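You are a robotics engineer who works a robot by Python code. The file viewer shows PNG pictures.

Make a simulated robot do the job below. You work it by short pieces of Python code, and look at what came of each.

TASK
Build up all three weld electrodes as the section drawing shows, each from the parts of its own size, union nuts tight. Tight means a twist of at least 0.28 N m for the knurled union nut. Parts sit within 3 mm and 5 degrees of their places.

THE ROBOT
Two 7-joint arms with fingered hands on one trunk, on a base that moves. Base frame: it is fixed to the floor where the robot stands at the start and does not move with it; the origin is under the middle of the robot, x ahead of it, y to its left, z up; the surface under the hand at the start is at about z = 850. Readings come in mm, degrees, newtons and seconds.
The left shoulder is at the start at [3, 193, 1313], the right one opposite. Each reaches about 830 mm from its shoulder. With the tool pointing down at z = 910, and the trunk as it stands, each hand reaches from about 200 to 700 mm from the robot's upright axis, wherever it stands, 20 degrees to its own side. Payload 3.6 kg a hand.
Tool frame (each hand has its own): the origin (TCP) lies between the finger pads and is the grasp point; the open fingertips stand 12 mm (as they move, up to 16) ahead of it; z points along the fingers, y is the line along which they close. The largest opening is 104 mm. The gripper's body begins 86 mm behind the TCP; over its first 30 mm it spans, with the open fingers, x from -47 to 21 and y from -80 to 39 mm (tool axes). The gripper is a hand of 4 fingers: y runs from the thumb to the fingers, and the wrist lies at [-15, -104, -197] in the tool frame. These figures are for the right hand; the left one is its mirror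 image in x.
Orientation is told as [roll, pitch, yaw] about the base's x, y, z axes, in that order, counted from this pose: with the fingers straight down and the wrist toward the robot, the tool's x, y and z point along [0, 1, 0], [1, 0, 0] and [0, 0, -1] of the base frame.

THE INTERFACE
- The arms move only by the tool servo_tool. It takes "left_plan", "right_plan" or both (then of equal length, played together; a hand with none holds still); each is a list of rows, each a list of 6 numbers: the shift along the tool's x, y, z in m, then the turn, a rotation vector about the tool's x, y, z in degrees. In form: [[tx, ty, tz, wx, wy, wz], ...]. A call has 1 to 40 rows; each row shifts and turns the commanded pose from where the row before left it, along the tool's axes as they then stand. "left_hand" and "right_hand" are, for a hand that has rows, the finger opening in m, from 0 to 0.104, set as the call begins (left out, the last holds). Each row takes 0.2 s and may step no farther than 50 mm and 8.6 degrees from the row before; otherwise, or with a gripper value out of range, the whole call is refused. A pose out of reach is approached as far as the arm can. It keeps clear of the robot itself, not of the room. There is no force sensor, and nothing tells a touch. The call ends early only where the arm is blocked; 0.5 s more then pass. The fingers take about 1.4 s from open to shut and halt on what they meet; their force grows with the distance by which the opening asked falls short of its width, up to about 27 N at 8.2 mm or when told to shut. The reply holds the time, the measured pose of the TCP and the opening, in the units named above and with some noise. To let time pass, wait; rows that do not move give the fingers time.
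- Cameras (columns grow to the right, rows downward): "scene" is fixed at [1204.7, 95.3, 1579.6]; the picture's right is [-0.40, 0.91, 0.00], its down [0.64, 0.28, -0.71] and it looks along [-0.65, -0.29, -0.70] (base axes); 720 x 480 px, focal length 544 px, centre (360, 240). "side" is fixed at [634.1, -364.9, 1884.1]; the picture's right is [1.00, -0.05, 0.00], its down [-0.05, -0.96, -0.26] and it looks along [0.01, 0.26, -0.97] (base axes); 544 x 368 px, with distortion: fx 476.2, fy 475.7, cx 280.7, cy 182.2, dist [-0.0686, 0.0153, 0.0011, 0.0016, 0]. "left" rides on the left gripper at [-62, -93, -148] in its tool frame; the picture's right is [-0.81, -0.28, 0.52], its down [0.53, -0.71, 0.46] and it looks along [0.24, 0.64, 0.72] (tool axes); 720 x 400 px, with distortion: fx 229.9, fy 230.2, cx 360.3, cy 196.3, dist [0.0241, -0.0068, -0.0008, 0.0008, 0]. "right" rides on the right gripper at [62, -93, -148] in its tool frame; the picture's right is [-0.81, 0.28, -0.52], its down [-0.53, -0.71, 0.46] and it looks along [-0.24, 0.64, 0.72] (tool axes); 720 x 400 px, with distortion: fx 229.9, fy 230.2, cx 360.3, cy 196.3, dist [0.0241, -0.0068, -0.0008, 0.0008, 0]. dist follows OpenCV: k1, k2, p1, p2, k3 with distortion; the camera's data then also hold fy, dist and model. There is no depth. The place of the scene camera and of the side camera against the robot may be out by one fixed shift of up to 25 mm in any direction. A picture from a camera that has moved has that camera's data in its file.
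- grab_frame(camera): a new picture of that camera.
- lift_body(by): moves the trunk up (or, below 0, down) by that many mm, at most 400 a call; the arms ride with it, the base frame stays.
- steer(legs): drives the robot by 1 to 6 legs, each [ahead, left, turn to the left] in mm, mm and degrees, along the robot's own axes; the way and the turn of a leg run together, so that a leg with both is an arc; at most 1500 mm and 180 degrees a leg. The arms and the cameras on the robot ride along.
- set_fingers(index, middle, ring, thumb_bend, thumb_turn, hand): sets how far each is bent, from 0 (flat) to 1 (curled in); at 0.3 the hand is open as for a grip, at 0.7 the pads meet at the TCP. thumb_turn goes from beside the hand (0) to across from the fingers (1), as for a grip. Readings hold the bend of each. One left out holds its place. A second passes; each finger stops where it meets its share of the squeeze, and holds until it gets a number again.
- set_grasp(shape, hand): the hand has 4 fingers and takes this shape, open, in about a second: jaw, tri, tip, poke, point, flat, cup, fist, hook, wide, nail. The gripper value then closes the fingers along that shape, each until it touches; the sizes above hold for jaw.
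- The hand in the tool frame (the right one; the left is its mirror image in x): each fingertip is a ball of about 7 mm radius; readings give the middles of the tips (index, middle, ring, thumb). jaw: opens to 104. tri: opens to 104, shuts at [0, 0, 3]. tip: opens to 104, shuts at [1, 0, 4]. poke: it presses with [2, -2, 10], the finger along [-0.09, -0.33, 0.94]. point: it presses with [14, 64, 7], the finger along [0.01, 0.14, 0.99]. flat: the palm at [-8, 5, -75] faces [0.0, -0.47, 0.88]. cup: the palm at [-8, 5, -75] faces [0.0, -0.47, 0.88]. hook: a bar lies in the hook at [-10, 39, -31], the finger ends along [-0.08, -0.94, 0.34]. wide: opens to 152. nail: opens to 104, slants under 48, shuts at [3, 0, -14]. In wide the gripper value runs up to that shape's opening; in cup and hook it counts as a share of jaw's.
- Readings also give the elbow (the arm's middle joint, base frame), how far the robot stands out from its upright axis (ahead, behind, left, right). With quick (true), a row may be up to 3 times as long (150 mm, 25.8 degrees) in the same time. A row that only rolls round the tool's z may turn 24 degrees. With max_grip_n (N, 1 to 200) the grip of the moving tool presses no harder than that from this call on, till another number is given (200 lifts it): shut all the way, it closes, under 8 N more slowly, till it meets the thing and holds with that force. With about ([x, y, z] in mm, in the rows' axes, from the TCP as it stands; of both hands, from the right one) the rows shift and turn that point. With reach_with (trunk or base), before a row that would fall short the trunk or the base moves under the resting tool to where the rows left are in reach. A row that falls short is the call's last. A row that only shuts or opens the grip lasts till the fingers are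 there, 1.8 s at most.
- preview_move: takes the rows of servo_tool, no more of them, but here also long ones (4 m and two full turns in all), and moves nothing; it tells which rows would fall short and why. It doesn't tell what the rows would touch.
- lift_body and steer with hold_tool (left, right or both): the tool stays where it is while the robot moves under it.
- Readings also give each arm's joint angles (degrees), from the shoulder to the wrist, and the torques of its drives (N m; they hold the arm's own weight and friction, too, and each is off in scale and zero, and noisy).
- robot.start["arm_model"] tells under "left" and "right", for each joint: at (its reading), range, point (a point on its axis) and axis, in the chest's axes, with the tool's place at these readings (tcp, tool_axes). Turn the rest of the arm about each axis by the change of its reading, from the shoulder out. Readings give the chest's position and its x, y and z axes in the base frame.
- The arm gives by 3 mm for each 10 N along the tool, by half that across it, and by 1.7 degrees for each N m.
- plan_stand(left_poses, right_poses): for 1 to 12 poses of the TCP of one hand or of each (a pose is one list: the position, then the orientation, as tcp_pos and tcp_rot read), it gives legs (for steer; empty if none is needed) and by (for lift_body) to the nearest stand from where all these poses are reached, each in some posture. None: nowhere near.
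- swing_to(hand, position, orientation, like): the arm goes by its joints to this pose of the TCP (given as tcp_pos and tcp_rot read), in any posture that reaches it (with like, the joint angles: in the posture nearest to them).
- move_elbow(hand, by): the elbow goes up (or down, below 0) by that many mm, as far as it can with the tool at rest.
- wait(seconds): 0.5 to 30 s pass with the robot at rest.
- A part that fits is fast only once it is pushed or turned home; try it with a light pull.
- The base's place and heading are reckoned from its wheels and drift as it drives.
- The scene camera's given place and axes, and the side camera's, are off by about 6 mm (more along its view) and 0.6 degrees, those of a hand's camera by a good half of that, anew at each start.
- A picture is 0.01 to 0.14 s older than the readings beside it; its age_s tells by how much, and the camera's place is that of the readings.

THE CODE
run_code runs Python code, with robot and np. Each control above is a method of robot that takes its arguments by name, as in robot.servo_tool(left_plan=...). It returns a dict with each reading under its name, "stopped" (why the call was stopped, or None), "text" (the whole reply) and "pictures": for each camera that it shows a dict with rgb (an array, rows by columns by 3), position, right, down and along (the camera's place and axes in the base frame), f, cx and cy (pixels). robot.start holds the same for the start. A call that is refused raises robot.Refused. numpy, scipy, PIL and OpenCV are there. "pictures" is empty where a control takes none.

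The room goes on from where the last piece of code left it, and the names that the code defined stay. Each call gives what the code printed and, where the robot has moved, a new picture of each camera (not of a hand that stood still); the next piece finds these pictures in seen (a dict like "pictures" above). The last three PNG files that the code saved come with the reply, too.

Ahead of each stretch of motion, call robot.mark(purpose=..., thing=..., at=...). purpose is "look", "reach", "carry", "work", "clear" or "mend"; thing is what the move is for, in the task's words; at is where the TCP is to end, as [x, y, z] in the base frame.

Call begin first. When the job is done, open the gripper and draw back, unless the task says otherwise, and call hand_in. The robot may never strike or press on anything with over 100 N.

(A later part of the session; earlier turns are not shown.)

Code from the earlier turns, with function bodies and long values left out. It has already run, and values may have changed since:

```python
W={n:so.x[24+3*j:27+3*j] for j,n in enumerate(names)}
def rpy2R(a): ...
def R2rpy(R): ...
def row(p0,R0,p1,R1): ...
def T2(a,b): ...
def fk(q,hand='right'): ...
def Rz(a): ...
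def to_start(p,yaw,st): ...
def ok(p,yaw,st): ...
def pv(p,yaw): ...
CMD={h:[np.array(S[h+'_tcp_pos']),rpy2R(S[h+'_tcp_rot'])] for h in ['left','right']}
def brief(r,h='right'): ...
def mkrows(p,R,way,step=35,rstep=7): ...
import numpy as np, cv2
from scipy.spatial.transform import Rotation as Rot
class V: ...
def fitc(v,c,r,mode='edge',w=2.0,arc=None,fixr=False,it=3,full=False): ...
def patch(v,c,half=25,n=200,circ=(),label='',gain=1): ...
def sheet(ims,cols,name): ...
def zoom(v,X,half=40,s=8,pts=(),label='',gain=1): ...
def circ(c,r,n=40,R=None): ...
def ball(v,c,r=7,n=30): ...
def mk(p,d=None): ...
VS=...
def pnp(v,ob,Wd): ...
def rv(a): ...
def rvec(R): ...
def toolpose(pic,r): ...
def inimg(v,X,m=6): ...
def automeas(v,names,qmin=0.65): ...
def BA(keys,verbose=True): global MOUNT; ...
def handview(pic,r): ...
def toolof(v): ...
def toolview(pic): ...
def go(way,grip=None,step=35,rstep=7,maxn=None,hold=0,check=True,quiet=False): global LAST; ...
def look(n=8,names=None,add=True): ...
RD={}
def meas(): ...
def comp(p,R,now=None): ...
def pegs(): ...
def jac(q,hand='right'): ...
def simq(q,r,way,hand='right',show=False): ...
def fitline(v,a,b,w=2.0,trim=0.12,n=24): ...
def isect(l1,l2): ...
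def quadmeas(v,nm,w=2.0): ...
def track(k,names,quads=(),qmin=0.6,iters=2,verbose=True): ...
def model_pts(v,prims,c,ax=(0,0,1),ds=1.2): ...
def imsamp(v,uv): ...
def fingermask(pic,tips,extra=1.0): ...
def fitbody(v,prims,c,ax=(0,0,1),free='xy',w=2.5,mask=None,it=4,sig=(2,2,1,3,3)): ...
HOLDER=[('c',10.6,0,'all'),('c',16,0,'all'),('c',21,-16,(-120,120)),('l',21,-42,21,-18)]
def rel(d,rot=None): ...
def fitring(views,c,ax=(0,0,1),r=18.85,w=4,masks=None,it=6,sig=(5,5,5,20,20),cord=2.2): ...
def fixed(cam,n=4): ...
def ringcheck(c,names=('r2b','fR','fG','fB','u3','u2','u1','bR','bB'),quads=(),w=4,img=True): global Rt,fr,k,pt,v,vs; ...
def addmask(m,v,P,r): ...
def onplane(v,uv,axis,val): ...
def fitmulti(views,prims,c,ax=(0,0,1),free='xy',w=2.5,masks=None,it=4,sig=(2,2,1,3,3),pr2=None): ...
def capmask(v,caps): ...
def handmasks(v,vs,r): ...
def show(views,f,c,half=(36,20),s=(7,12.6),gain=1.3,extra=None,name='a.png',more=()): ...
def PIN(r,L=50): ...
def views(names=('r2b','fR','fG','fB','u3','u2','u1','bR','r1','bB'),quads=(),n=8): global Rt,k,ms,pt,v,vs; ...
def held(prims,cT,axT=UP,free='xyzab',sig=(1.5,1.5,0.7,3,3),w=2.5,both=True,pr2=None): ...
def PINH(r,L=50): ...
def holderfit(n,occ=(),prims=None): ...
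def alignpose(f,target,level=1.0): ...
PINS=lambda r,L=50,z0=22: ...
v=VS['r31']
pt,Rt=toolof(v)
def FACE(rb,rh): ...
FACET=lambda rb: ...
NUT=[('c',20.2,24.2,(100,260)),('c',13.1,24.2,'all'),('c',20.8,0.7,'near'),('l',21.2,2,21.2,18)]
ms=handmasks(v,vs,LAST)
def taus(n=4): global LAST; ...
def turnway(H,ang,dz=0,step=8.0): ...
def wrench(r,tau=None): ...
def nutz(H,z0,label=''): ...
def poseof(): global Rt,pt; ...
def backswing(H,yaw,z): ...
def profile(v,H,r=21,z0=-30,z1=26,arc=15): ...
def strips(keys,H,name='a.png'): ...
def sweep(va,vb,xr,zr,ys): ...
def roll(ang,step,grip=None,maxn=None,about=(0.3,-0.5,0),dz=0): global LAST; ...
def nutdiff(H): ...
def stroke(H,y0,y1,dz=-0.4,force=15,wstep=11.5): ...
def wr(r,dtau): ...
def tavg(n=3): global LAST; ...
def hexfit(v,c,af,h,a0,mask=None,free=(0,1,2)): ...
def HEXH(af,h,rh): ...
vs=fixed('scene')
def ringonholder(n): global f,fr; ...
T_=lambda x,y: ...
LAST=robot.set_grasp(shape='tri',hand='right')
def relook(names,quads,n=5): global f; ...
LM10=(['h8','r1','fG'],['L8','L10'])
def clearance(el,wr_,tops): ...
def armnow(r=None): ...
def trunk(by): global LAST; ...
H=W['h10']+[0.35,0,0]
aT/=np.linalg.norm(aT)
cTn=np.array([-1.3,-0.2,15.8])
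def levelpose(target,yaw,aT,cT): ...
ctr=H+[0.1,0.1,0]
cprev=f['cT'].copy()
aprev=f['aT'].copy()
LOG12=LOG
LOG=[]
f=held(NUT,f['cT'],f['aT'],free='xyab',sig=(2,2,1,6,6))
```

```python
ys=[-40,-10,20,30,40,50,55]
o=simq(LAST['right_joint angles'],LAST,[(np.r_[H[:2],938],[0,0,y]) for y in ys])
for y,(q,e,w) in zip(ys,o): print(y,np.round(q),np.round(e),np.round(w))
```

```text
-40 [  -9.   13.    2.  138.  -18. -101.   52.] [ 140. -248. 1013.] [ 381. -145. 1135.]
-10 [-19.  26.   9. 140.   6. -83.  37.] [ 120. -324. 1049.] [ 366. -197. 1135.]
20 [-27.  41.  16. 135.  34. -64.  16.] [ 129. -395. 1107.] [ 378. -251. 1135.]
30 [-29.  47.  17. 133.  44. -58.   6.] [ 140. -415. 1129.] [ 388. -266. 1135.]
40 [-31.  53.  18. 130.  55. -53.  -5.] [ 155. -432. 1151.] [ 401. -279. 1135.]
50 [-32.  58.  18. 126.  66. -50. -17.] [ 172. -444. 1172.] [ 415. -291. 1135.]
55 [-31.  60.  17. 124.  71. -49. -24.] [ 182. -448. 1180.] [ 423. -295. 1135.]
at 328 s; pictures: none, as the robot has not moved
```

```python
R=rpy2R([0,0.2,20]); rows,_,_=mkrows(*CMD['right'],[(np.r_[H[:2],937],R)],35,8.5)
t=robot.preview_move(right_plan=rows); print(t['text']); 
print([(np.round(r['right_joint angles']).tolist(),r['right_elbow']) for r,_ in LOG12[:3]])
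for kk in list(RD)[20:70]:
    r=RD[kk]
    if abs(r['right_tcp_pos'][0]-468)<15: print(kk,np.round(r['right_tcp_pos']),round(r['right_tcp_rot'][2]),np.round(r['right_elbow']),np.round(r['right_joint angles']))
```

```text
every row is in reach
right fingertips at the last pose, as now bent (base frame): [[489.0, -184.0, 935.0], [497.0, -201.0, 935.0], [475.0, -225.0, 1005.0], [446.0, -210.0, 936.0]]
[([-1.0, 8.0, 17.0, 127.0, -29.0, -113.0, 69.0], [174.2, -219.7, 1003.9]), ([-1.0, 8.0, 17.0, 127.0, -29.0, -113.0, 68.0], [176.0, -217.6, 1005.3]), ([-1.0, 9.0, 17.0, 127.0, -28.0, -113.0, 69.0], [173.5, -219.4, 1004.0])]
r26 [ 468. -305.  956.] -8 [  90. -318. 1055.] [-23.  21.  35. 134.  27. -78.  14.]
r27 [ 468. -304.  936.] -8 [  79. -305. 1053.] [-24.  18.  34. 133.  24. -72.  12.]
r28 [ 469. -303.  973.] -8 [  97. -321. 1055.] [-23.  22.  37. 137.  29. -81.  14.]
r31 [ 465. -299.  982.] -8 [  97. -328. 1056.] [-22.  23.  37. 138.  30. -84.  16.]
r32 [ 467. -300.  938.] -8 [  78. -307. 1049.] [-24.  18.  34. 133.  26. -74.  12.]
r33 [ 467. -300.  983.] -8 [ 101. -327. 1056.] [-22.  23.  38. 138.  30. -84.  16.]
r36 [ 466. -301.  988.] -8 [ 102. -320. 1054.] [-21.  22.  38. 139.  30. -86.  15.]
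r37 [ 465. -299.  952.] -8 [  86. -309. 1048.] [-23.  19.  36. 134.  28. -78.  12.]
r38 [ 467. -298.  983.] -8 [  98. -322. 1052.] [-21.  22.  38. 138.  29. -84.  14.]
r41 [ 466. -301.  987.] -8 [  97. -336. 1065.] [-24.  25.  38. 139.  31. -83.  17.]
r42 [ 464. -301.  959.] -8 [  82. -326. 1059.] [-25.  22.  36. 135.  28. -77.  15.]
r43 [ 465. -302.  942.] -8 [  76. -319. 1059.] [-26.  20.  34. 133.  27. -74.  14.]
r44 [ 466. -302.  940.] -8 [  77. -318. 1062.] [-26.  20.  34. 133.  27. -73.  14.]
r45 [ 463. -302.  938.] -84 [ 178. -213. 1006.] [  -0.    7.   17.  127.  -31. -114.   68.]
r46 [ 466. -302.  937.] -8 [  79. -359. 1087.] [-31.  29.  31. 133.  27. -69.  24.]
r47 [ 466. -303.  937.] -80 [ 170. -222. 1006.] [  -2.    9.   17.  128.  -28. -112.   67.]
r48 [ 464. -301.  934.] -82 [ 174. -223. 1008.] [  -2.   10.   17.  127.  -27. -113.   70.]
r49 [ 466. -301.  932.] -82 [ 176. -225. 1011.] [  -2.   10.   16.  127.  -27. -113.   70.]
r50 [ 469. -300.  985.] -68 [ 179. -233. 1009.] [  -1.   11.   20.  136.  -23. -115.   53.]
r54 [ 465. -304.  964.] -14 [  94. -301. 1043.] [-21.  18.  35. 137.  22. -83.  18.]
r55 [ 465. -304.  943.] -14 [  84. -292. 1042.] [-22.  17.  34. 134.  20. -79.  16.]
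r56 [ 465. -303.  979.] -14 [ 100. -308. 1046.] [-20.  20.  36. 139.  23. -86.  18.]
r59 [ 471. -201.  940.] 22 [ 114. -335. 1063.] [-22.  27.  21. 134.  36. -73.  -2.]
r60 [ 474. -202.  924.] 22 [ 110. -333. 1057.] [-22.  26.  20. 132.  35. -70.  -3.]
r61 [ 474. -202.  924.] 22 [ 110. -333. 1057.] [-22.  26.  20. 132.  35. -70.  -3.]
r64 [ 469. -201.  928.] -8 [  98. -277. 1029.] [-18.  16.  13. 138.   6. -81.  24.]
r65 [ 470. -202.  906.] -8 [  87. -274. 1035.] [-20.  14.  14. 134.   7. -74.  24.]
r66 [ 474. -200.  941.] -8 [ 110. -277. 1028.] [-17.  16.  14. 139.   6. -83.  24.]
r69 [ 473. -204.  954.] 10 [ 113. -316. 1048.] [-19.  24.  20. 138.  26. -79.  10.]
r70 [ 474. -205.  937.] 10 [ 102. -312. 1049.] [-21.  22.  20. 136.  25. -74.   8.]
r71 [ 475. -204.  974.] 14 [ 127. -335. 1056.] [-18.  27.  22. 139.  32. -81.   8.]
at 328 s; pictures: scene, side
```

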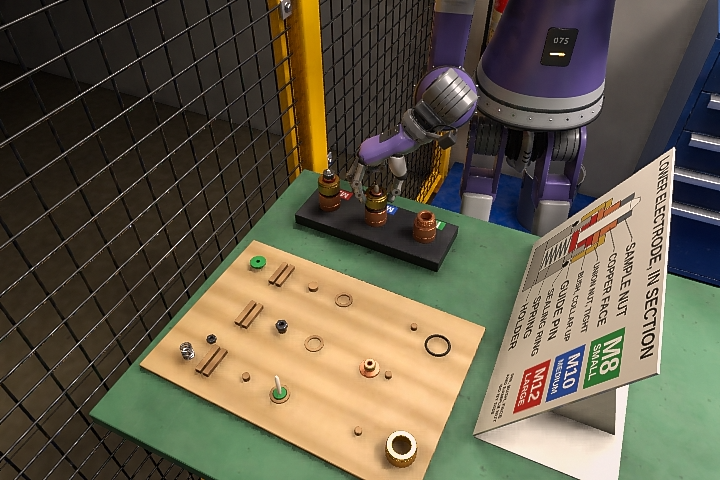

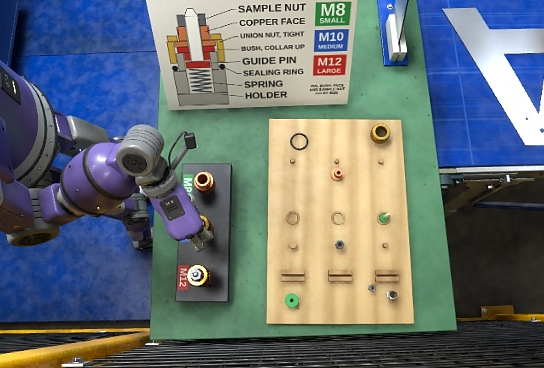

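```python
r=RD['r45']; o=simq(r['right_joint angles'],r,[(np.array(RD['r46']['right_tcp_pos']),[0,0,y]) for y in (-60,-40,-20,-8)],show=True)
print('--- h10')
for yend in (-70,-80):
    o=simq(LAST['right_joint angles'],LAST,[(np.r_[H[:2],938],[0,0,y]) for y in (yend,-40,-10,0,5,10)],show=True)
```

```text
[ 466. -302.  937.] q [  -9.   13.   19.  132.  -16. -102.   56.] elbow [ 139. -252. 1016.] wrist [ 401. -219. 1134.]
[ 466. -302.  937.] q [-18.  18.  23. 135.  -1. -90.  45.] elbow [ 108. -289. 1035.] wrist [ 377. -246. 1134.]
[ 466. -302.  937.] q [-26.  24.  28. 134.  16. -78.  33.] elbow [  87. -331. 1064.] wrist [ 363. -280. 1134.]
[ 466. -302.  937.] q [-30.  29.  31. 132.  27. -70.  24.] elbow [  81. -357. 1086.] wrist [ 361. -302. 1134.]
--- h10
[ 471. -201.  938.] q [   1.    3.    1.  130.  -38. -114.   66.] elbow [ 176. -179. 1000.] wrist [ 421. -108. 1135.]
[ 471. -201.  938.] q [  -9.   12.    3.  138.  -19. -100.   51.] elbow [ 139. -243. 1012.] wrist [ 381. -145. 1135.]
[ 471. -201.  938.] q [-19.  25.  10. 140.   6. -83.  36.] elbow [ 118. -319. 1046.] wrist [ 366. -197. 1135.]
[ 471. -201.  938.] q [-22.  29.  12. 139.  15. -77.  30.] elbow [ 117. -344. 1063.] wrist [ 367. -216. 1135.]
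[ 471. -201.  938.] q [-23.  32.  13. 138.  20. -74.  26.] elbow [ 118. -357. 1072.] wrist [ 368. -225. 1135.]
[ 471. -201.  938.] q [-24.  35.  15. 137.  25. -71.  22.] elbow [ 120. -369. 1082.] wrist [ 371. -234. 1135.]
[ 471. -201.  938.] q [   4.   -0.    2.  126.  -43. -118.   71.] elbow [ 189. -160. 1000.] wrist [ 438. -101. 1135.]
[ 471. -201.  938.] q [  -9.   12.    3.  138.  -19. -100.   51.] elbow [ 138. -242. 1012.] wrist [ 381. -145. 1135.]
[ 471. -201.  938.] q [-19.  24.  10. 140.   6. -83.  36.] elbow [ 118. -318. 1046.] wrist [ 366. -197. 1135.]
[ 471. -201.  938.] q [-22.  29.  12. 139.  15. -77.  29.] elbow [ 117. -343. 1062.] wrist [ 367. -216. 1135.]
[ 471. -201.  938.] q [-23.  32.  13. 138.  20. -74.  26.] elbow [ 118. -356. 1072.] wrist [ 368. -225. 1135.]
[ 471. -201.  938.] q [-24.  34.  15. 137.  25. -71.  22.] elbow [ 120. -368. 1081.] wrist [ 371. -234. 1135.]
at 328 s; pictures: none, as the robot has not moved
```

```python
OFF=np.array([-0.1,-0.3,0])
go([],grip=52,hold=1,check=False,quiet=True)
r=backswing(H,3,937.0); brief(r)
views(*LM10)
g=held(NUT,Rt.T@(H+[0,0,-5]-pt),Rt.T@[0,0,1],free='xyab',sig=(2,2,1,6,6)); print('off',g['c']-H,g['ax'])
show([v,vs],g,g['c']+[0,0,3],half=(50,30),s=(5,8.3),extra=[model_pts(x,HOLDER[2:],H)[0] for x in (v,vs)])
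```

```text
t 332.0 stop None | tcp [471.1, -200.7, 939.6] [0.0, 0.4, 3.0] gap 52.0 | elbow [124.8, -368.5, 1082.8] q [-23.1, 35.7, 11.4, 138.1, 19.0, -74.4, 32.1]
   tips [[9.0, 32.7, 3.9], [-8.3, 33.0, 3.8], [-25.1, -7.0, -56.5], [-0.1, -34.4, 2.8]] bend [0.49, 0.5, 0.95, 0.5, 1.0] tau [1.26, 4.47, 3.99, 5.69, -0.37, 0.52, 0.02] trunk [-536.0, 0.0] out [479.0, 260.0, 569.0, 453.0]
r91 n 10 rms 0.10 d [-0.05 -0.57  0.51 -0.14  0.03 -0.03] {}
tcp [ 471.43 -200.7   939.06] [-0.11  0.5   2.85]
held [ 470.24 -199.38  923.23] tool [ 1.4  -0.99 15.85] [-0.148, 0.029, -0.989] [136, 57] 0.54
off [-0.81  1.45 -5.  ] [ 0.04 -0.14  0.99]
at 332 s; pictures: scene, right, side, a.png
```

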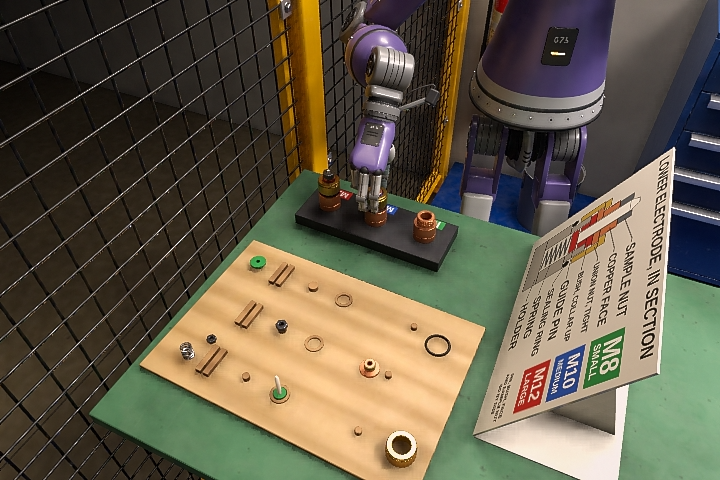

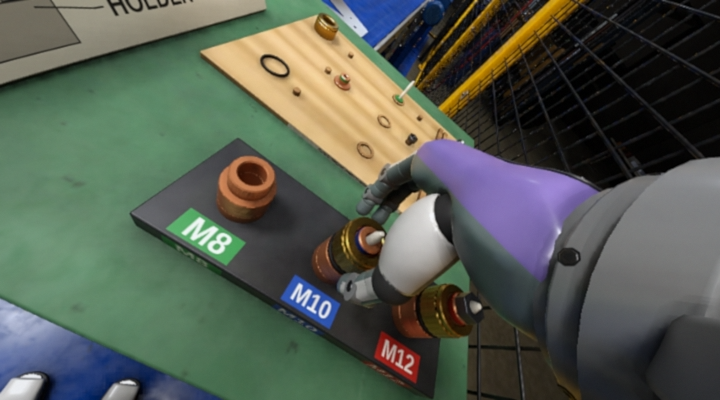

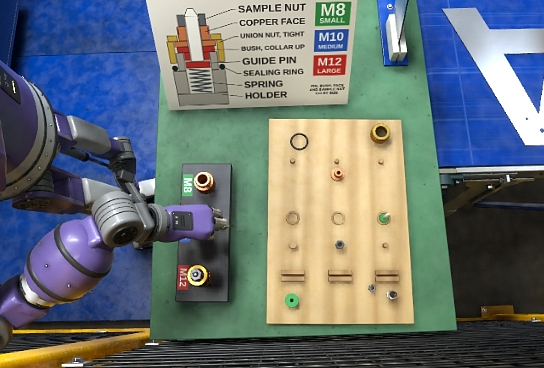

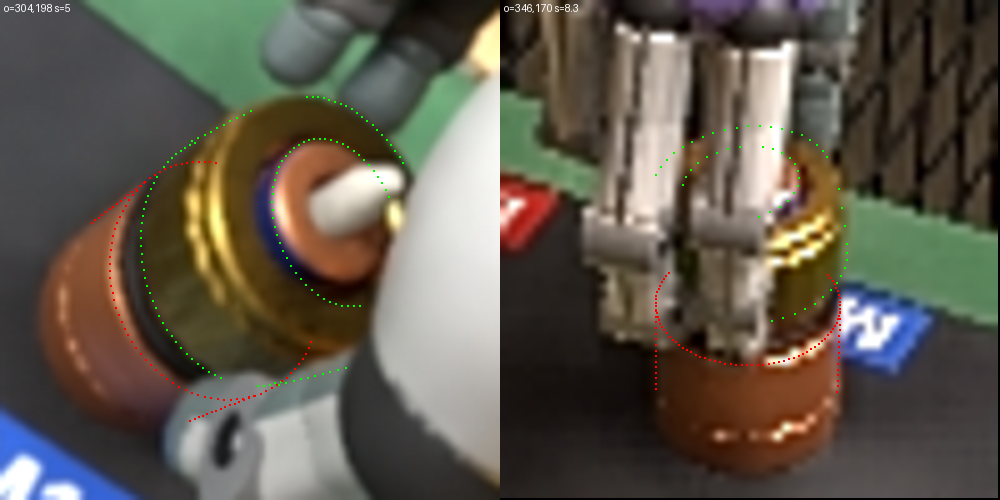

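```python
go([],grip=0,maxn=15,hold=1,check=False,quiet=True)
r=roll(-73,11.5); brief(r); print('diff',nutdiff(H),'nutz',nutz(H,-5.5)); TURNED=110+73
r,d=stroke(H,-3,-70,dz=-0.3); TURNED+=67
print('nutz',nutz(H,-5.7))
vs=fixed('scene'); k=look(4)
sheet([zoom(VS[k],H+[0,0,5],50,5,gain=1.5),zoom(vs,H+[0,0,5],30,8.3,gain=1.5)],2,'a.png')
```

```text
t 335.4 stop None | tcp [470.3, -202.3, 937.8] [-0.6, 0.1, -70.0] gap 33.4 | elbow [176.8, -182.8, 1000.6] q [1.2, 3.9, 0.6, 129.3, -36.8, -115.5, 66.1]
   tips [[8.8, 23.0, 3.8], [-9.0, 22.8, 3.8], [-25.5, -4.7, -65.4], [-1.8, -27.0, 2.8]] bend [0.57, 0.58, 1.0, 0.57, 1.0] tau [5.02, 0.87, 0.69, 5.97, -0.6, -0.1, -0.12] trunk [-536.0, 0.0] out [479.0, 260.0, 569.0, 370.0]
diff 33.60000000000048 nutz -5.5531106757345015
t 341 elbow -333 tcp0 [470.0, -200.7, 939.3] tcp1 [471.2, -201.3, 939.9] [-0.3, -0.2, -70.2] gap 34.6 tipx [9.3, -9.0, -0.4]->[9.3, -9.0, 0.6] tau567 [-0.45, -0.3, -0.09] free [-0.5, 0.31, -0.02] diff 33.5
nutz -5.8517751455310645
at 341 s; pictures: scene, right, side, a.png
```

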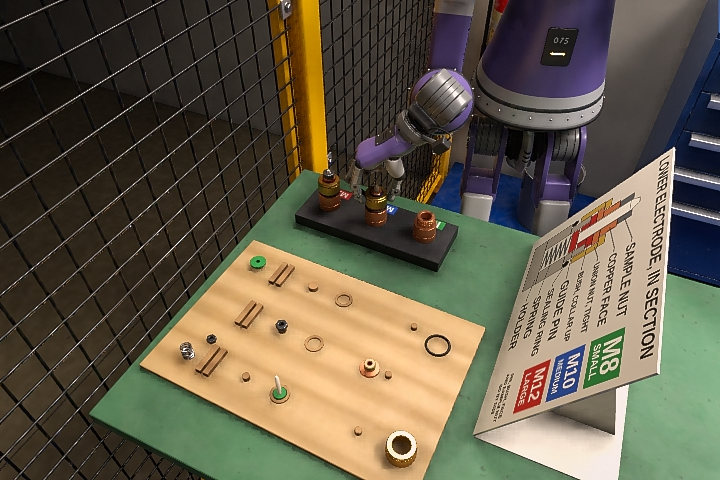

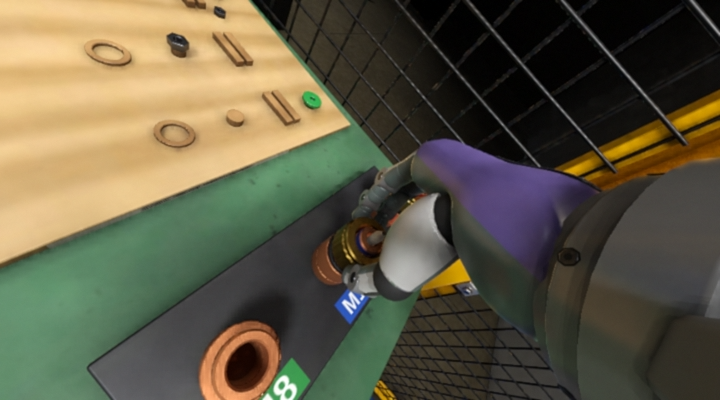

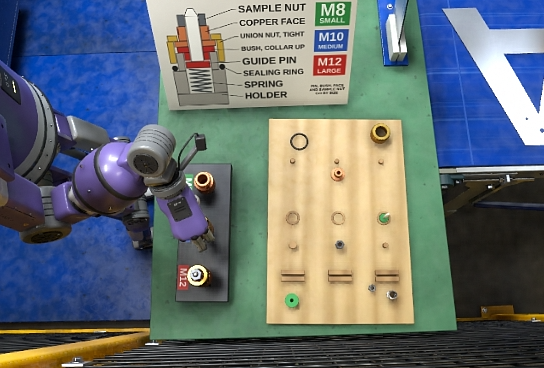

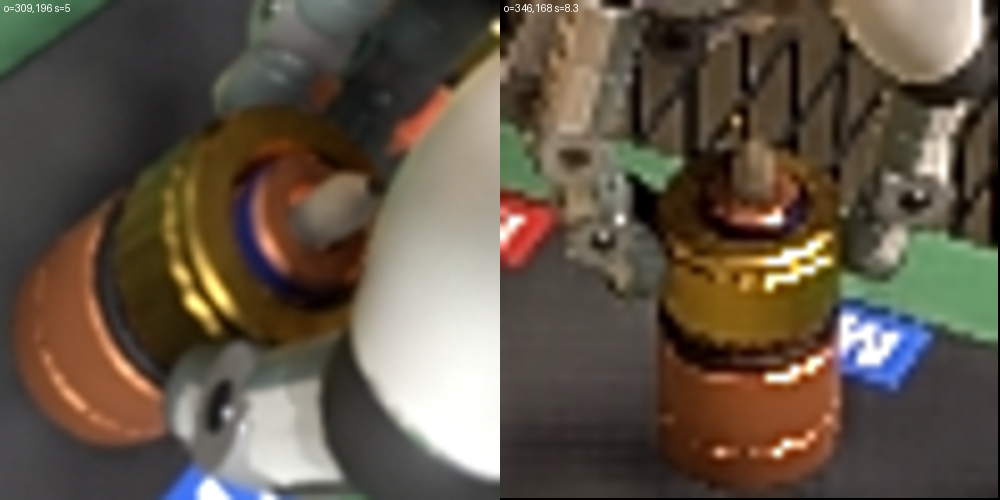

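```python
for i in range(5):
    r,d=stroke(H,3,-69,dz=-0.32); TURNED+=72; print('   turned',TURNED,'nutz %.2f'%nutz(H,-5-TURNED/240))
vs=fixed('scene'); k=look(4)
sheet([zoom(VS[k],H+[0,0,5],50,5,gain=1.5),zoom(vs,H+[0,0,5],30,8.3,gain=1.5)],2,'a.png')
```

```text
t 348 elbow -355 tcp0 [471.3, -201.1, 939.7] tcp1 [471.0, -201.3, 938.3] [-0.6, 0.1, -69.2] gap 33.2 tipx [8.7, -7.6, 0.5]->[10.1, -9.4, 0.5] tau567 [-0.45, -0.63, -0.13] free [-0.55, 0.31, -0.05] diff 33.3
   turned 322 nutz -6.23
t 354 elbow -354 tcp0 [471.1, -202.4, 938.5] tcp1 [469.6, -202.1, 937.7] [-0.6, -0.1, -69.2] gap 33.5 tipx [9.6, -8.9, -0.1]->[9.9, -8.1, -1.6] tau567 [-0.13, 0.26, 0.0] free [-0.5, 0.3, -0.06] diff 32.7
   turned 394 nutz -6.40
t 361 elbow -353 tcp0 [470.4, -201.2, 938.7] tcp1 [469.6, -203.4, 937.4] [-0.2, 0.0, -69.3] gap 32.7 tipx [10.0, -9.1, -0.6]->[9.5, -8.3, 0.1] tau567 [-0.59, 0.3, 0.04] free [-0.58, 0.3, 0.0] diff 32.3
   turned 466 nutz -6.72
t 367 elbow -351 tcp0 [469.7, -201.0, 938.3] tcp1 [469.9, -200.8, 938.0] [-0.2, -0.1, -69.4] gap 35.9 tipx [7.7, -8.6, -0.1]->[9.0, -8.8, 0.1] tau567 [-0.99, -0.43, -0.11] free [-0.55, 0.28, 0.0] diff 32.0
   turned 538 nutz -7.06
t 374 elbow -356 tcp0 [469.6, -200.6, 937.8] tcp1 [470.2, -201.2, 936.9] [-0.5, 0.1, -69.0] gap 33.6 tipx [9.1, -9.4, -0.2]->[9.1, -9.4, -0.2] tau567 [-0.77, 0.46, -0.01] free [-0.52, 0.33, 0.05] diff 31.7
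   turned 610 nutz -7.32
at 374 s; pictures: scene, side, a.png
```

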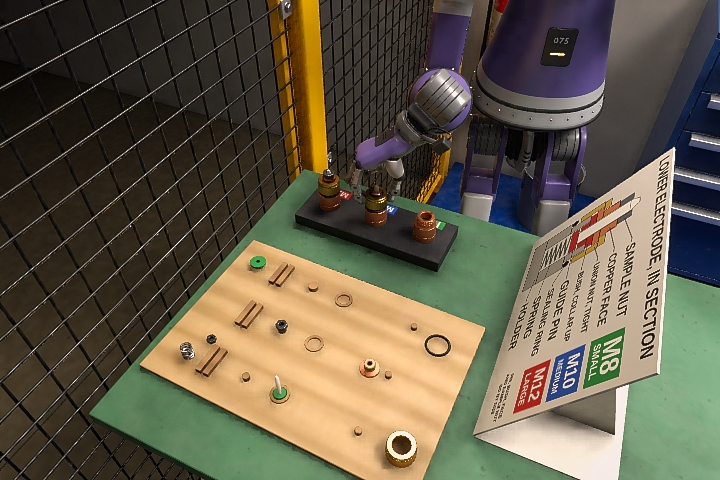

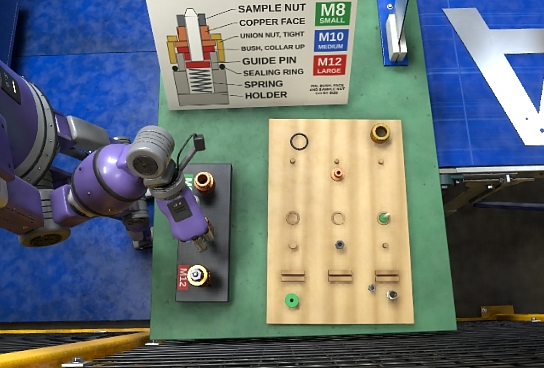

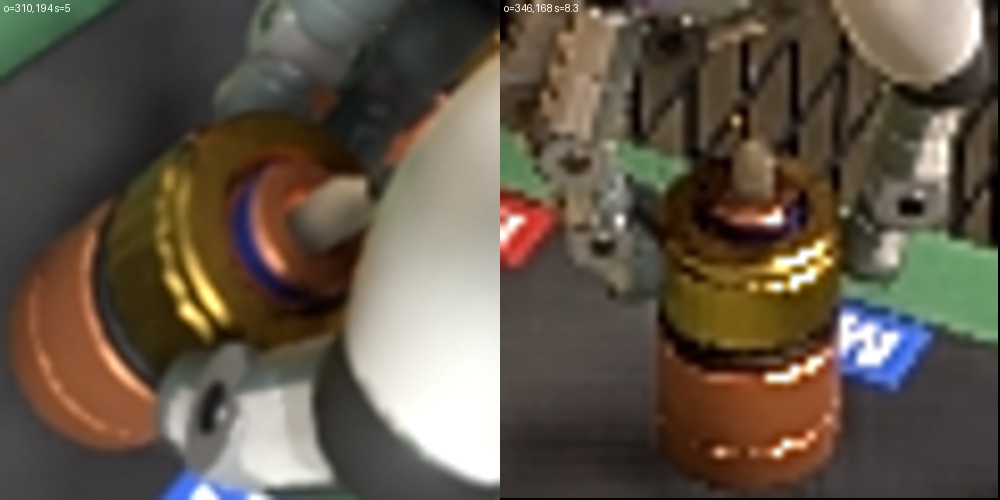

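```python
def twist(r):
    TF=np.mean([t for _,t in LOG[1:]],0); return wr(r,np.array(r['right_joint torques'])-TF)
print([round(twist(r)[5],2) for r,_ in LOG])
for i in range(6):
    r,d=stroke(H,2,-69,dz=-0.3,force=15 if TURNED<900 else 20); TURNED+=71; w_=twist(r); print('   turned',TURNED,'nutz %.2f'%nutz(H,-5-TURNED/240),'wrench',np.round(w_,2))
    if w_[5]<-0.22 or abs(w_[5])>0.22: break
vs=fixed('scene'); k=look(4)
sheet([zoom(VS[k],H+[0,0,5],50,5,gain=1.5),zoom(vs,H+[0,0,5],30,8.3,gain=1.5)],2,'a.png')
```

```text
[np.float64(-0.09), np.float64(-0.09), np.float64(-0.04), np.float64(-0.08), np.float64(-0.06), np.float64(0.07)]
t 382 elbow -348 tcp0 [470.4, -202.3, 937.3] tcp1 [470.1, -202.5, 937.1] [-0.2, 0.1, -69.3] gap 32.8 tipx [9.2, -8.5, 0.0]->[9.2, -8.5, -1.2] tau567 [-0.9, 0.33, 0.06] free [-0.53, 0.33, 0.05] diff 31.6
   turned 681 nutz -7.78 wrench [-0.47 -0.14  3.15 -0.02  0.01 -0.08]
t 389 elbow -350 tcp0 [471.4, -202.1, 936.3] tcp1 [471.6, -202.2, 935.8] [-0.3, 0.0, -68.8] gap 35.7 tipx [8.7, -9.0, 1.1]->[9.4, -9.0, 0.2] tau567 [-0.71, 0.09, 0.01] free [-0.52, 0.35, 0.0] diff 31.2
   turned 752 nutz -7.80 wrench [-0.95 -1.12 -0.77 -0.01 -0.05 -0.03]
t 396 elbow -352 tcp0 [470.2, -202.4, 937.0] tcp1 [470.0, -202.3, 936.6] [-0.5, 0.1, -69.1] gap 33.4 tipx [9.2, -9.3, 0.6]->[9.2, -9.3, -0.9] tau567 [-0.58, 0.31, 0.05] free [-0.48, 0.28, 0.02] diff 30.8
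   turned 823 nutz -8.31 wrench [ 0.03 -0.07  0.18  0.01 -0.01 -0.05]
t 402 elbow -352 tcp0 [470.0, -202.7, 936.9] tcp1 [469.9, -202.2, 936.8] [-0.2, 0.2, -69.2] gap 33.9 tipx [7.7, -9.0, -0.3]->[9.7, -9.1, -0.3] tau567 [-0.77, 0.32, 0.03] free [-0.54, 0.33, -0.01] diff 30.6
   turned 894 nutz -8.45 wrench [ 0.87 -1.19 -0.65 -0.05  0.1  -0.09]
t 408 elbow -348 tcp0 [470.2, -202.5, 937.1] tcp1 [469.8, -202.7, 934.5] [-0.4, 0.3, -69.1] gap 34.8 tipx [9.8, -8.9, 0.2]->[9.8, -8.7, 0.2] tau567 [-0.85, -0.4, -0.08] free [-0.53, 0.3, -0.04] diff 30.1
   turned 965 nutz -8.95 wrench [-3.21 -0.54  1.05 -0.08  0.04 -0.1 ]
t 415 elbow -352 tcp0 [470.0, -201.9, 937.1] tcp1 [470.3, -201.4, 935.8] [-0.2, 0.1, -69.1] gap 32.5 tipx [8.0, -8.7, 0.2]->[10.1, -8.7, -1.1] tau567 [-0.12, 0.3, 0.01] free [-0.48, 0.28, -0.03] diff 30.0
   turned 1036 nutz -9.13 wrench [-0.19  3.31  1.71 -0.03  0.06 -0.06]
at 415 s; pictures: scene, side, a.png
```

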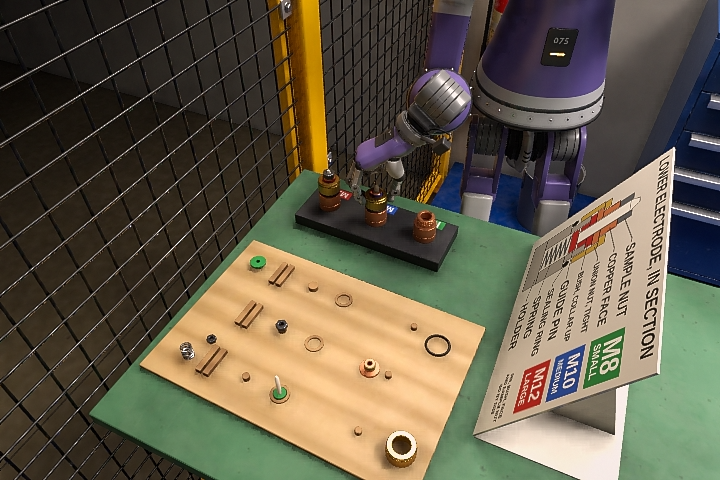

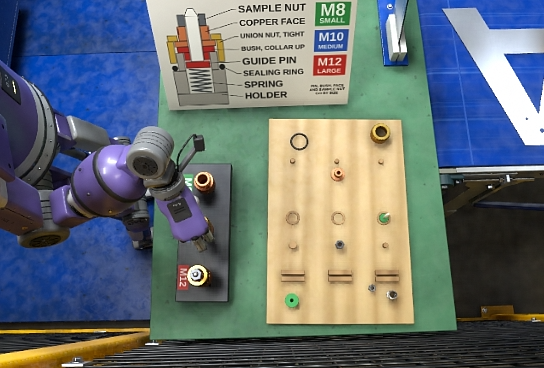

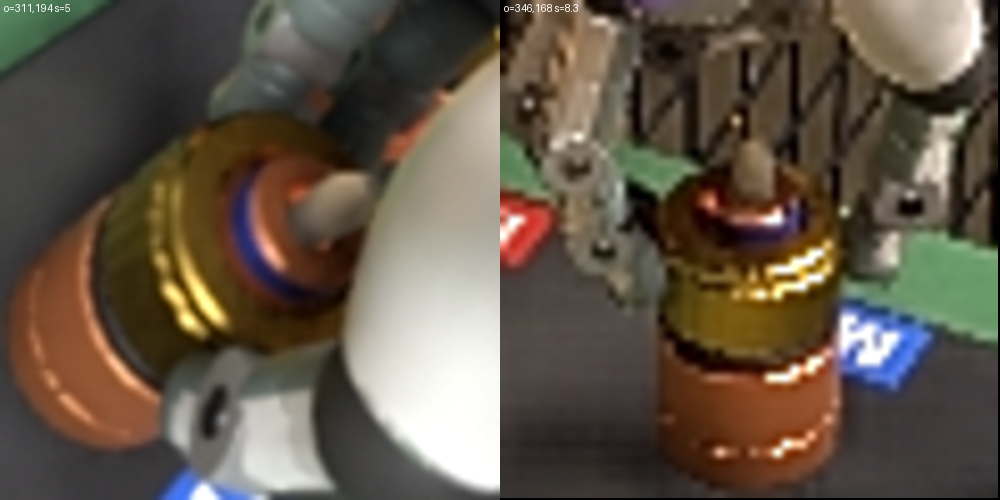

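```python
TF12=np.mean([t for _,t in LOG12[1:12]],0)
print('M12 ref',[(round(wr(r,np.array(r['right_joint torques'])-TF12)[5],2),r['right_tcp_rot'][2],r['right_fingertips'][3][0]) for r,_ in LOG12[-5:]])
r,d=stroke(H,2,-69,dz=-0.3,force=20); TURNED+=71; w_=twist(r); print('   turned',TURNED,'nutz %.2f'%nutz(H,-9.4),'wrench',np.round(w_,2)); brief(r)
```

```text
M12 ref [(np.float64(-0.13), -82.1, -0.2), (np.float64(-0.08), -82.1, -0.8), (np.float64(-0.09), -81.9, 0.1), (np.float64(-0.44), -81.8, -3.8), (np.float64(-0.57), -81.1, -6.1)]
t 423 elbow -354 tcp0 [471.1, -201.7, 934.2] tcp1 [471.1, -201.4, 934.1] [-0.1, 0.1, -69.0] gap 30.8 tipx [10.2, -9.2, 0.1]->[10.2, -8.3, -3.3] tau567 [-1.38, -0.35, 0.06] free [-0.56, 0.31, 0.02] diff 30.0
   turned 1107 nutz -9.68 wrench [-2.94 -1.75  3.9  -0.07  0.09 -0.26]
t 423.2 stop None | tcp [471.1, -201.4, 934.1] [-0.1, 0.1, -69.0] gap 30.8 | elbow [173.2, -183.8, 998.6] q [0.3, 3.9, 0.6, 129.4, -36.2, -113.9, 66.4]
   tips [[10.2, 22.8, 4.1], [-8.3, 23.7, 3.9], [-25.4, -3.4, -66.3], [-3.3, -24.9, 3.3]] bend [0.57, 0.57, 1.0, 0.58, 1.0] tau [5.34, 1.16, 1.82, 6.23, -1.38, -0.35, 0.06] trunk [-536.0, 0.0] out [480.0, 260.0, 569.0, 370.0]
at 423 s; pictures: scene, side
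```

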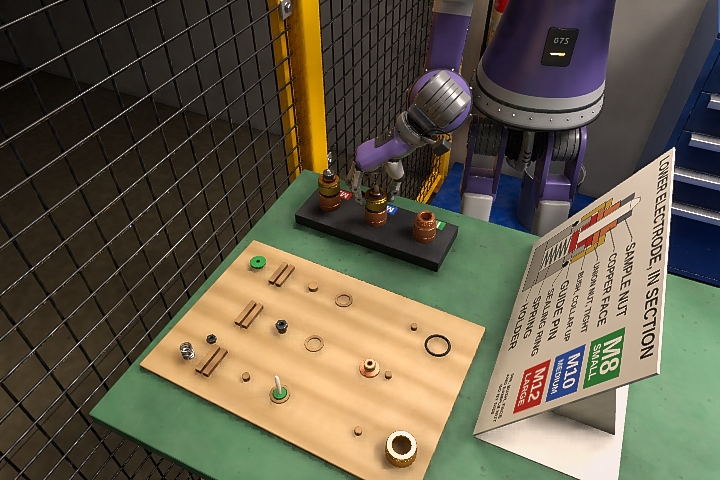

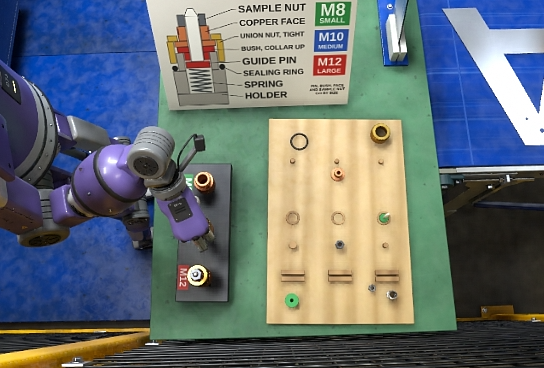

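```python
r,d=stroke(H,-37,-69,dz=-0.1,force=27,wstep=6.5); TURNED+=32; w_=twist(r); print('   turned',TURNED,'nutz %.2f'%nutz(H,-9.6),'wrench',np.round(w_,2)); brief(r)
ws=[]
for i in range(6):
    rr=robot.grab_frame(camera='side'); ws.append(twist(rr)[5]) if 'right_joint torques' in rr else None
print(np.round(ws,2))
```

```text
t 429 elbow -256 tcp0 [470.0, -201.8, 936.1] tcp1 [470.4, -200.4, 936.0] [0.0, 0.1, -68.1] gap 28.5 tipx [10.7, -8.0, 0.1]->[10.1, -9.1, -6.2] tau567 [-0.94, -0.83, 0.19] free [-0.48, 0.28, -0.05] diff 30.0
   turned 1139 nutz -9.98 wrench [-4.42 -0.75 -0.25 -0.06 -0.06 -0.43]
t 428.6 stop None | tcp [470.4, -200.4, 936.0] [0.0, 0.1, -68.1] gap 28.5 | elbow [173.4, -184.0, 1002.3] q [0.0, 4.2, 0.3, 129.5, -35.9, -113.7, 66.2]
   tips [[10.1, 22.4, 4.2], [-9.1, 24.0, 3.6], [-25.2, -4.4, -64.7], [-6.2, -24.0, 2.5]] bend [0.58, 0.57, 1.0, 0.58, 1.0] tau [2.98, 0.43, 1.29, 5.66, -0.94, -0.83, 0.19] trunk [-536.0, 0.0] out [480.0, 260.0, 569.0, 370.0]
[]
at 429 s; pictures: scene, side
```

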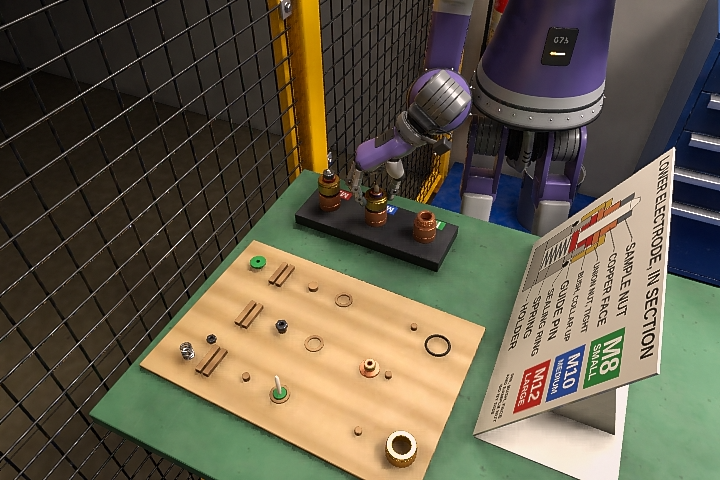

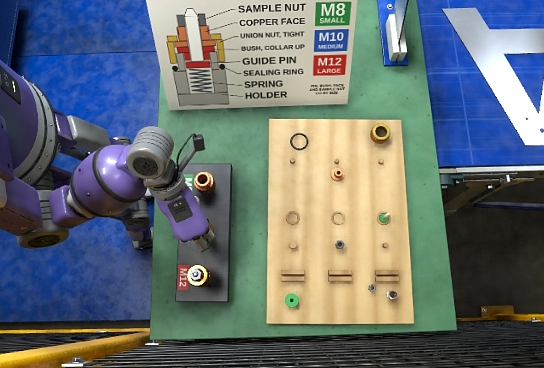

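```python
robot.mark(purpose='clear',thing='union nut',at=[485,-203,990])
go([],grip=52,maxn=5,hold=1,check=False,quiet=True)
pc,Rc=CMD['right']
way=[(pc+[0,0,20],rpy2R([0,0,-60])),(pc+[0,0,44],rpy2R([0,0,-48])),(pc+[20,-3,56],rpy2R([0,0,-40]))]
o=simq(LAST['right_joint angles'],LAST,way,show=True)
go(way,step=25,rstep=8.5)
robot.mark(purpose='reach',thing='sample nut M10',at=[757,-244,861])
LAST=robot.set_grasp(shape='nail',hand='right'); brief(LAST)
views(['h8','r1','fG','bG'],['L8','L10'])
g=fitmulti([v,vs],NUT[:1]+NUT[2:],H+[0,0,-9.5],free='xyz',masks=ms); print(g['c']-H,g['n'],g['inl'])
show([v,vs],g,g['c']+[0,0,12],half=(40,24),s=(6,10),more=[zoom(v,W['n10'],16,15,gain=1.2),zoom(vs,W['n10']-[0,0,5],16,15,gain=1.2)])
```

```text
[ 471. -202.  953.] q [  -1.    7.    0.  134.  -32. -113.   60.] elbow [ 172. -204. 1002.] wrist [ 406. -119. 1150.]
[ 471. -202.  977.] q [  -2.   11.    2.  140.  -24. -113.   51.] elbow [ 173. -226. 1006.] wrist [ 390. -134. 1174.]
[ 491. -205.  989.] q [   1.   14.    5.  140.  -16. -111.   46.] elbow [ 191. -239. 1009.] wrist [ 401. -149. 1186.]
cmd [ 490.8 -204.7  988.9] [  0.   0. -40.]
t 432.0 stop None | tcp [490.3, -204.5, 989.6] [-0.4, 0.0, -40.0] gap 52.3 | elbow [191.0, -238.6, 1005.5] q [1.0, 13.9, 4.8, 140.2, -16.5, -112.1, 45.1]
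   tips [[9.2, 34.1, 3.6], [-7.8, 32.7, 3.3], [-25.4, -6.5, -56.1], [0.4, -34.6, 3.0]] bend [0.49, 0.5, 0.95, 0.5, 1.0] tau [4.26, 1.7, 2.18, 5.06, -0.42, 0.5, -0.03] trunk [-536.0, 0.0] out [479.0, 260.0, 569.0, 381.0]
t 432.9 stop None | tcp [490.4, -204.5, 989.5] [-0.4, 0.0, -40.0] gap 103.8 | elbow [191.0, -238.6, 1005.5] q [1.0, 13.9, 4.8, 140.2, -16.6, -112.0, 45.1]
   tips [[0.4, 57.8, 1.4], [-9.6, -4.2, -44.2], [-25.4, -6.5, -56.1], [0.2, -59.3, 2.3]] bend [0.3, 0.91, 0.95, 0.33, 0.97] tau [4.77, 2.3, 2.26, 5.35, -0.37, 0.44, -0.02] trunk [-536.0, 0.0] out [479.0, 260.0, 569.0, 375.0]
r95 n 7 rms 0.14 d [ 0.34 -0.79 -1.07  0.03  0.14 -0.02] {}
tcp [ 490.91 -204.44  991.17] [ -0.5   -0.11 -40.1 ]
[-0.11  1.36 -9.93] [116, 54] 0.5882352941176471
at 433 s; pictures: scene, right, side, a.png
```

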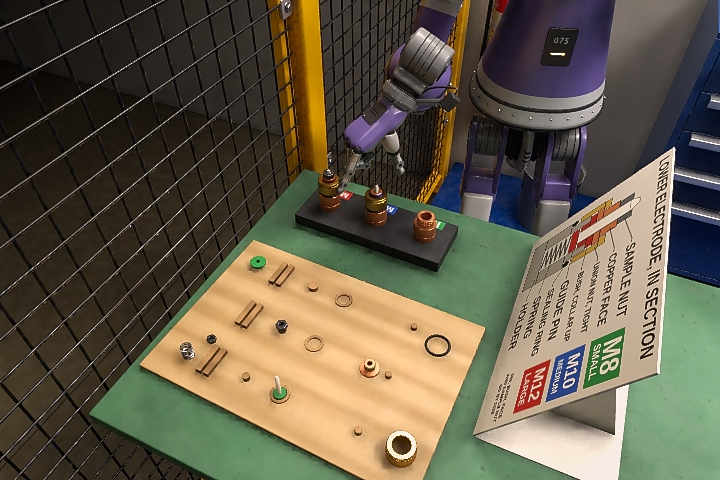

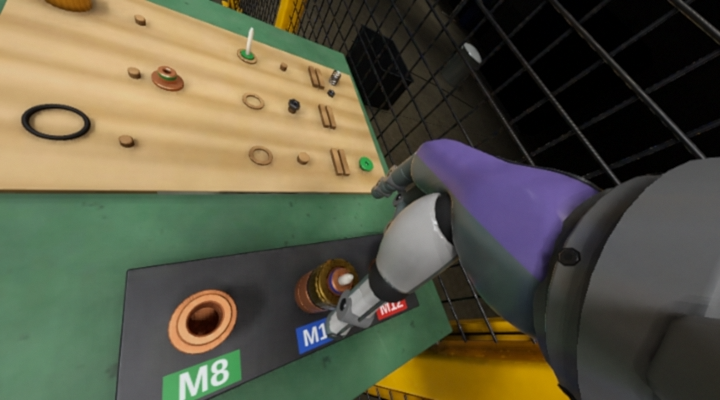

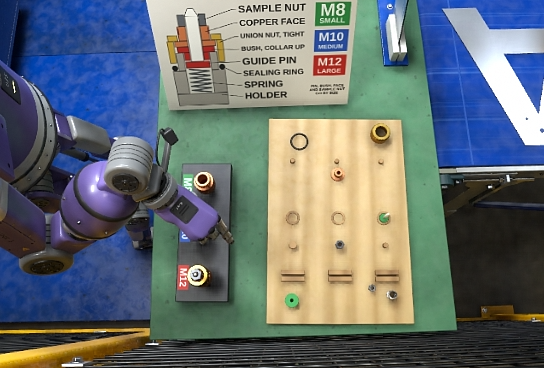

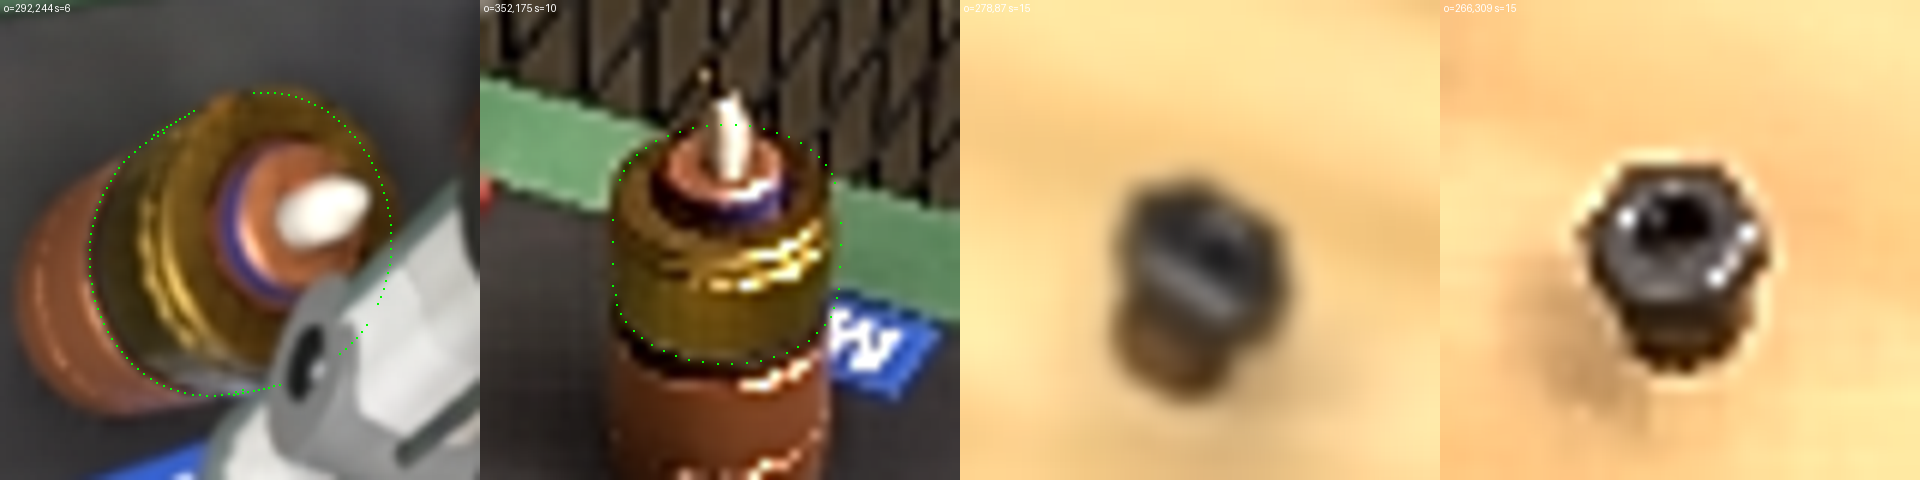

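```python
cN=np.array([2.8,-1.0,-7.0]); nb=np.r_[W['n10'][:2],868.1]
Rg=rpy2R([0,0,-32]); tg=nb-Rg@cN
way=[(np.array([560,-214,985.]),rpy2R([0,0,-37])),(np.array([690,-236,935.]),rpy2R([0,0,-33])),(tg+[0,0,20],Rg,30)]
o=simq(LAST['right_joint angles'],LAST,[w[:2] for w in way],show=True); TOPS=[W['h12']+[0,0,37],W['h10']+[0,0,37],W['h8']+[0,0,0]]; print([clearance(e,w,TOPS) for q,e,w in o])
go(way,grip=29,step=40)
views(['r1','fG','u2','bG'],[]); armnow()
h=hexfit(v,nb,17.2,8.5,-32,ms[0]); print(h['c'],h['a'],Rt.T@(h['c']-pt))
sheet([zoom(v,nb+[0,0,4],30,8,[(h['P'][0],(0,255,0))],gain=1.3),zoom(vs,nb+[0,0,4],24,10,[(h['P'][0],(0,255,0))],gain=1.2)],2,'a.png')
```

```text
[ 560. -214.  985.] q [  10.   16.    7.  127.  -11. -106.   42.] elbow [ 242. -239. 1017.] wrist [ 468. -163. 1182.]
[ 690. -236.  935.] q [ 26.  20.   5.  92.  -7. -85.  40.] elbow [ 321. -234. 1045.] wrist [ 594. -192. 1132.]
[ 758. -248.  881.] q [ 38.  20.   2.  63.  -7. -66.  40.] elbow [ 373. -219. 1077.] wrist [ 662. -206. 1078.]
[array([138., 115., 169.]), array([ 84.,  61., 134.]), array([ 79.,  51., 125.])]
cmd [ 758.2 -248.3  881.1] [  0.   0. -32.]
t 435.2 stop None | tcp [756.9, -249.1, 882.0] [-0.3, 0.4, -32.1] gap 29.6 | elbow [372.3, -221.9, 1076.7] q [38.2, 19.6, 2.6, 62.6, -7.5, -66.9, 39.6]
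   tips [[1.6, 21.7, -14.7], [-8.8, -3.2, -46.4], [-25.4, -7.3, -54.9], [1.6, -22.7, -14.6]] bend [0.7, 0.93, 0.95, 0.5, 1.0] tau [13.58, 3.98, 1.64, 6.7, -0.39, 0.55, -0.01] trunk [-536.0, 0.0] out [594.0, 260.0, 569.0, 484.0]
r96 n 2 rms 0.00 d [-0.12 -0.09 -0.08  0.01 -0.02 -0.  ] {}
tcp [ 757.44 -248.93  882.13] [ -0.32   0.34 -32.13]
shoulder [ 175. -163. 1313.] elbow [ 374. -219. 1078.] wrist [ 664. -206. 1081.] pitch 6.7 clear [ 81.  53. 126.]
[ 758.91 -246.31  868.1 ] -25.27767528157092 [ 3.08 -0.06 14.02]
at 435 s; pictures: scene, right, side, a.png
```

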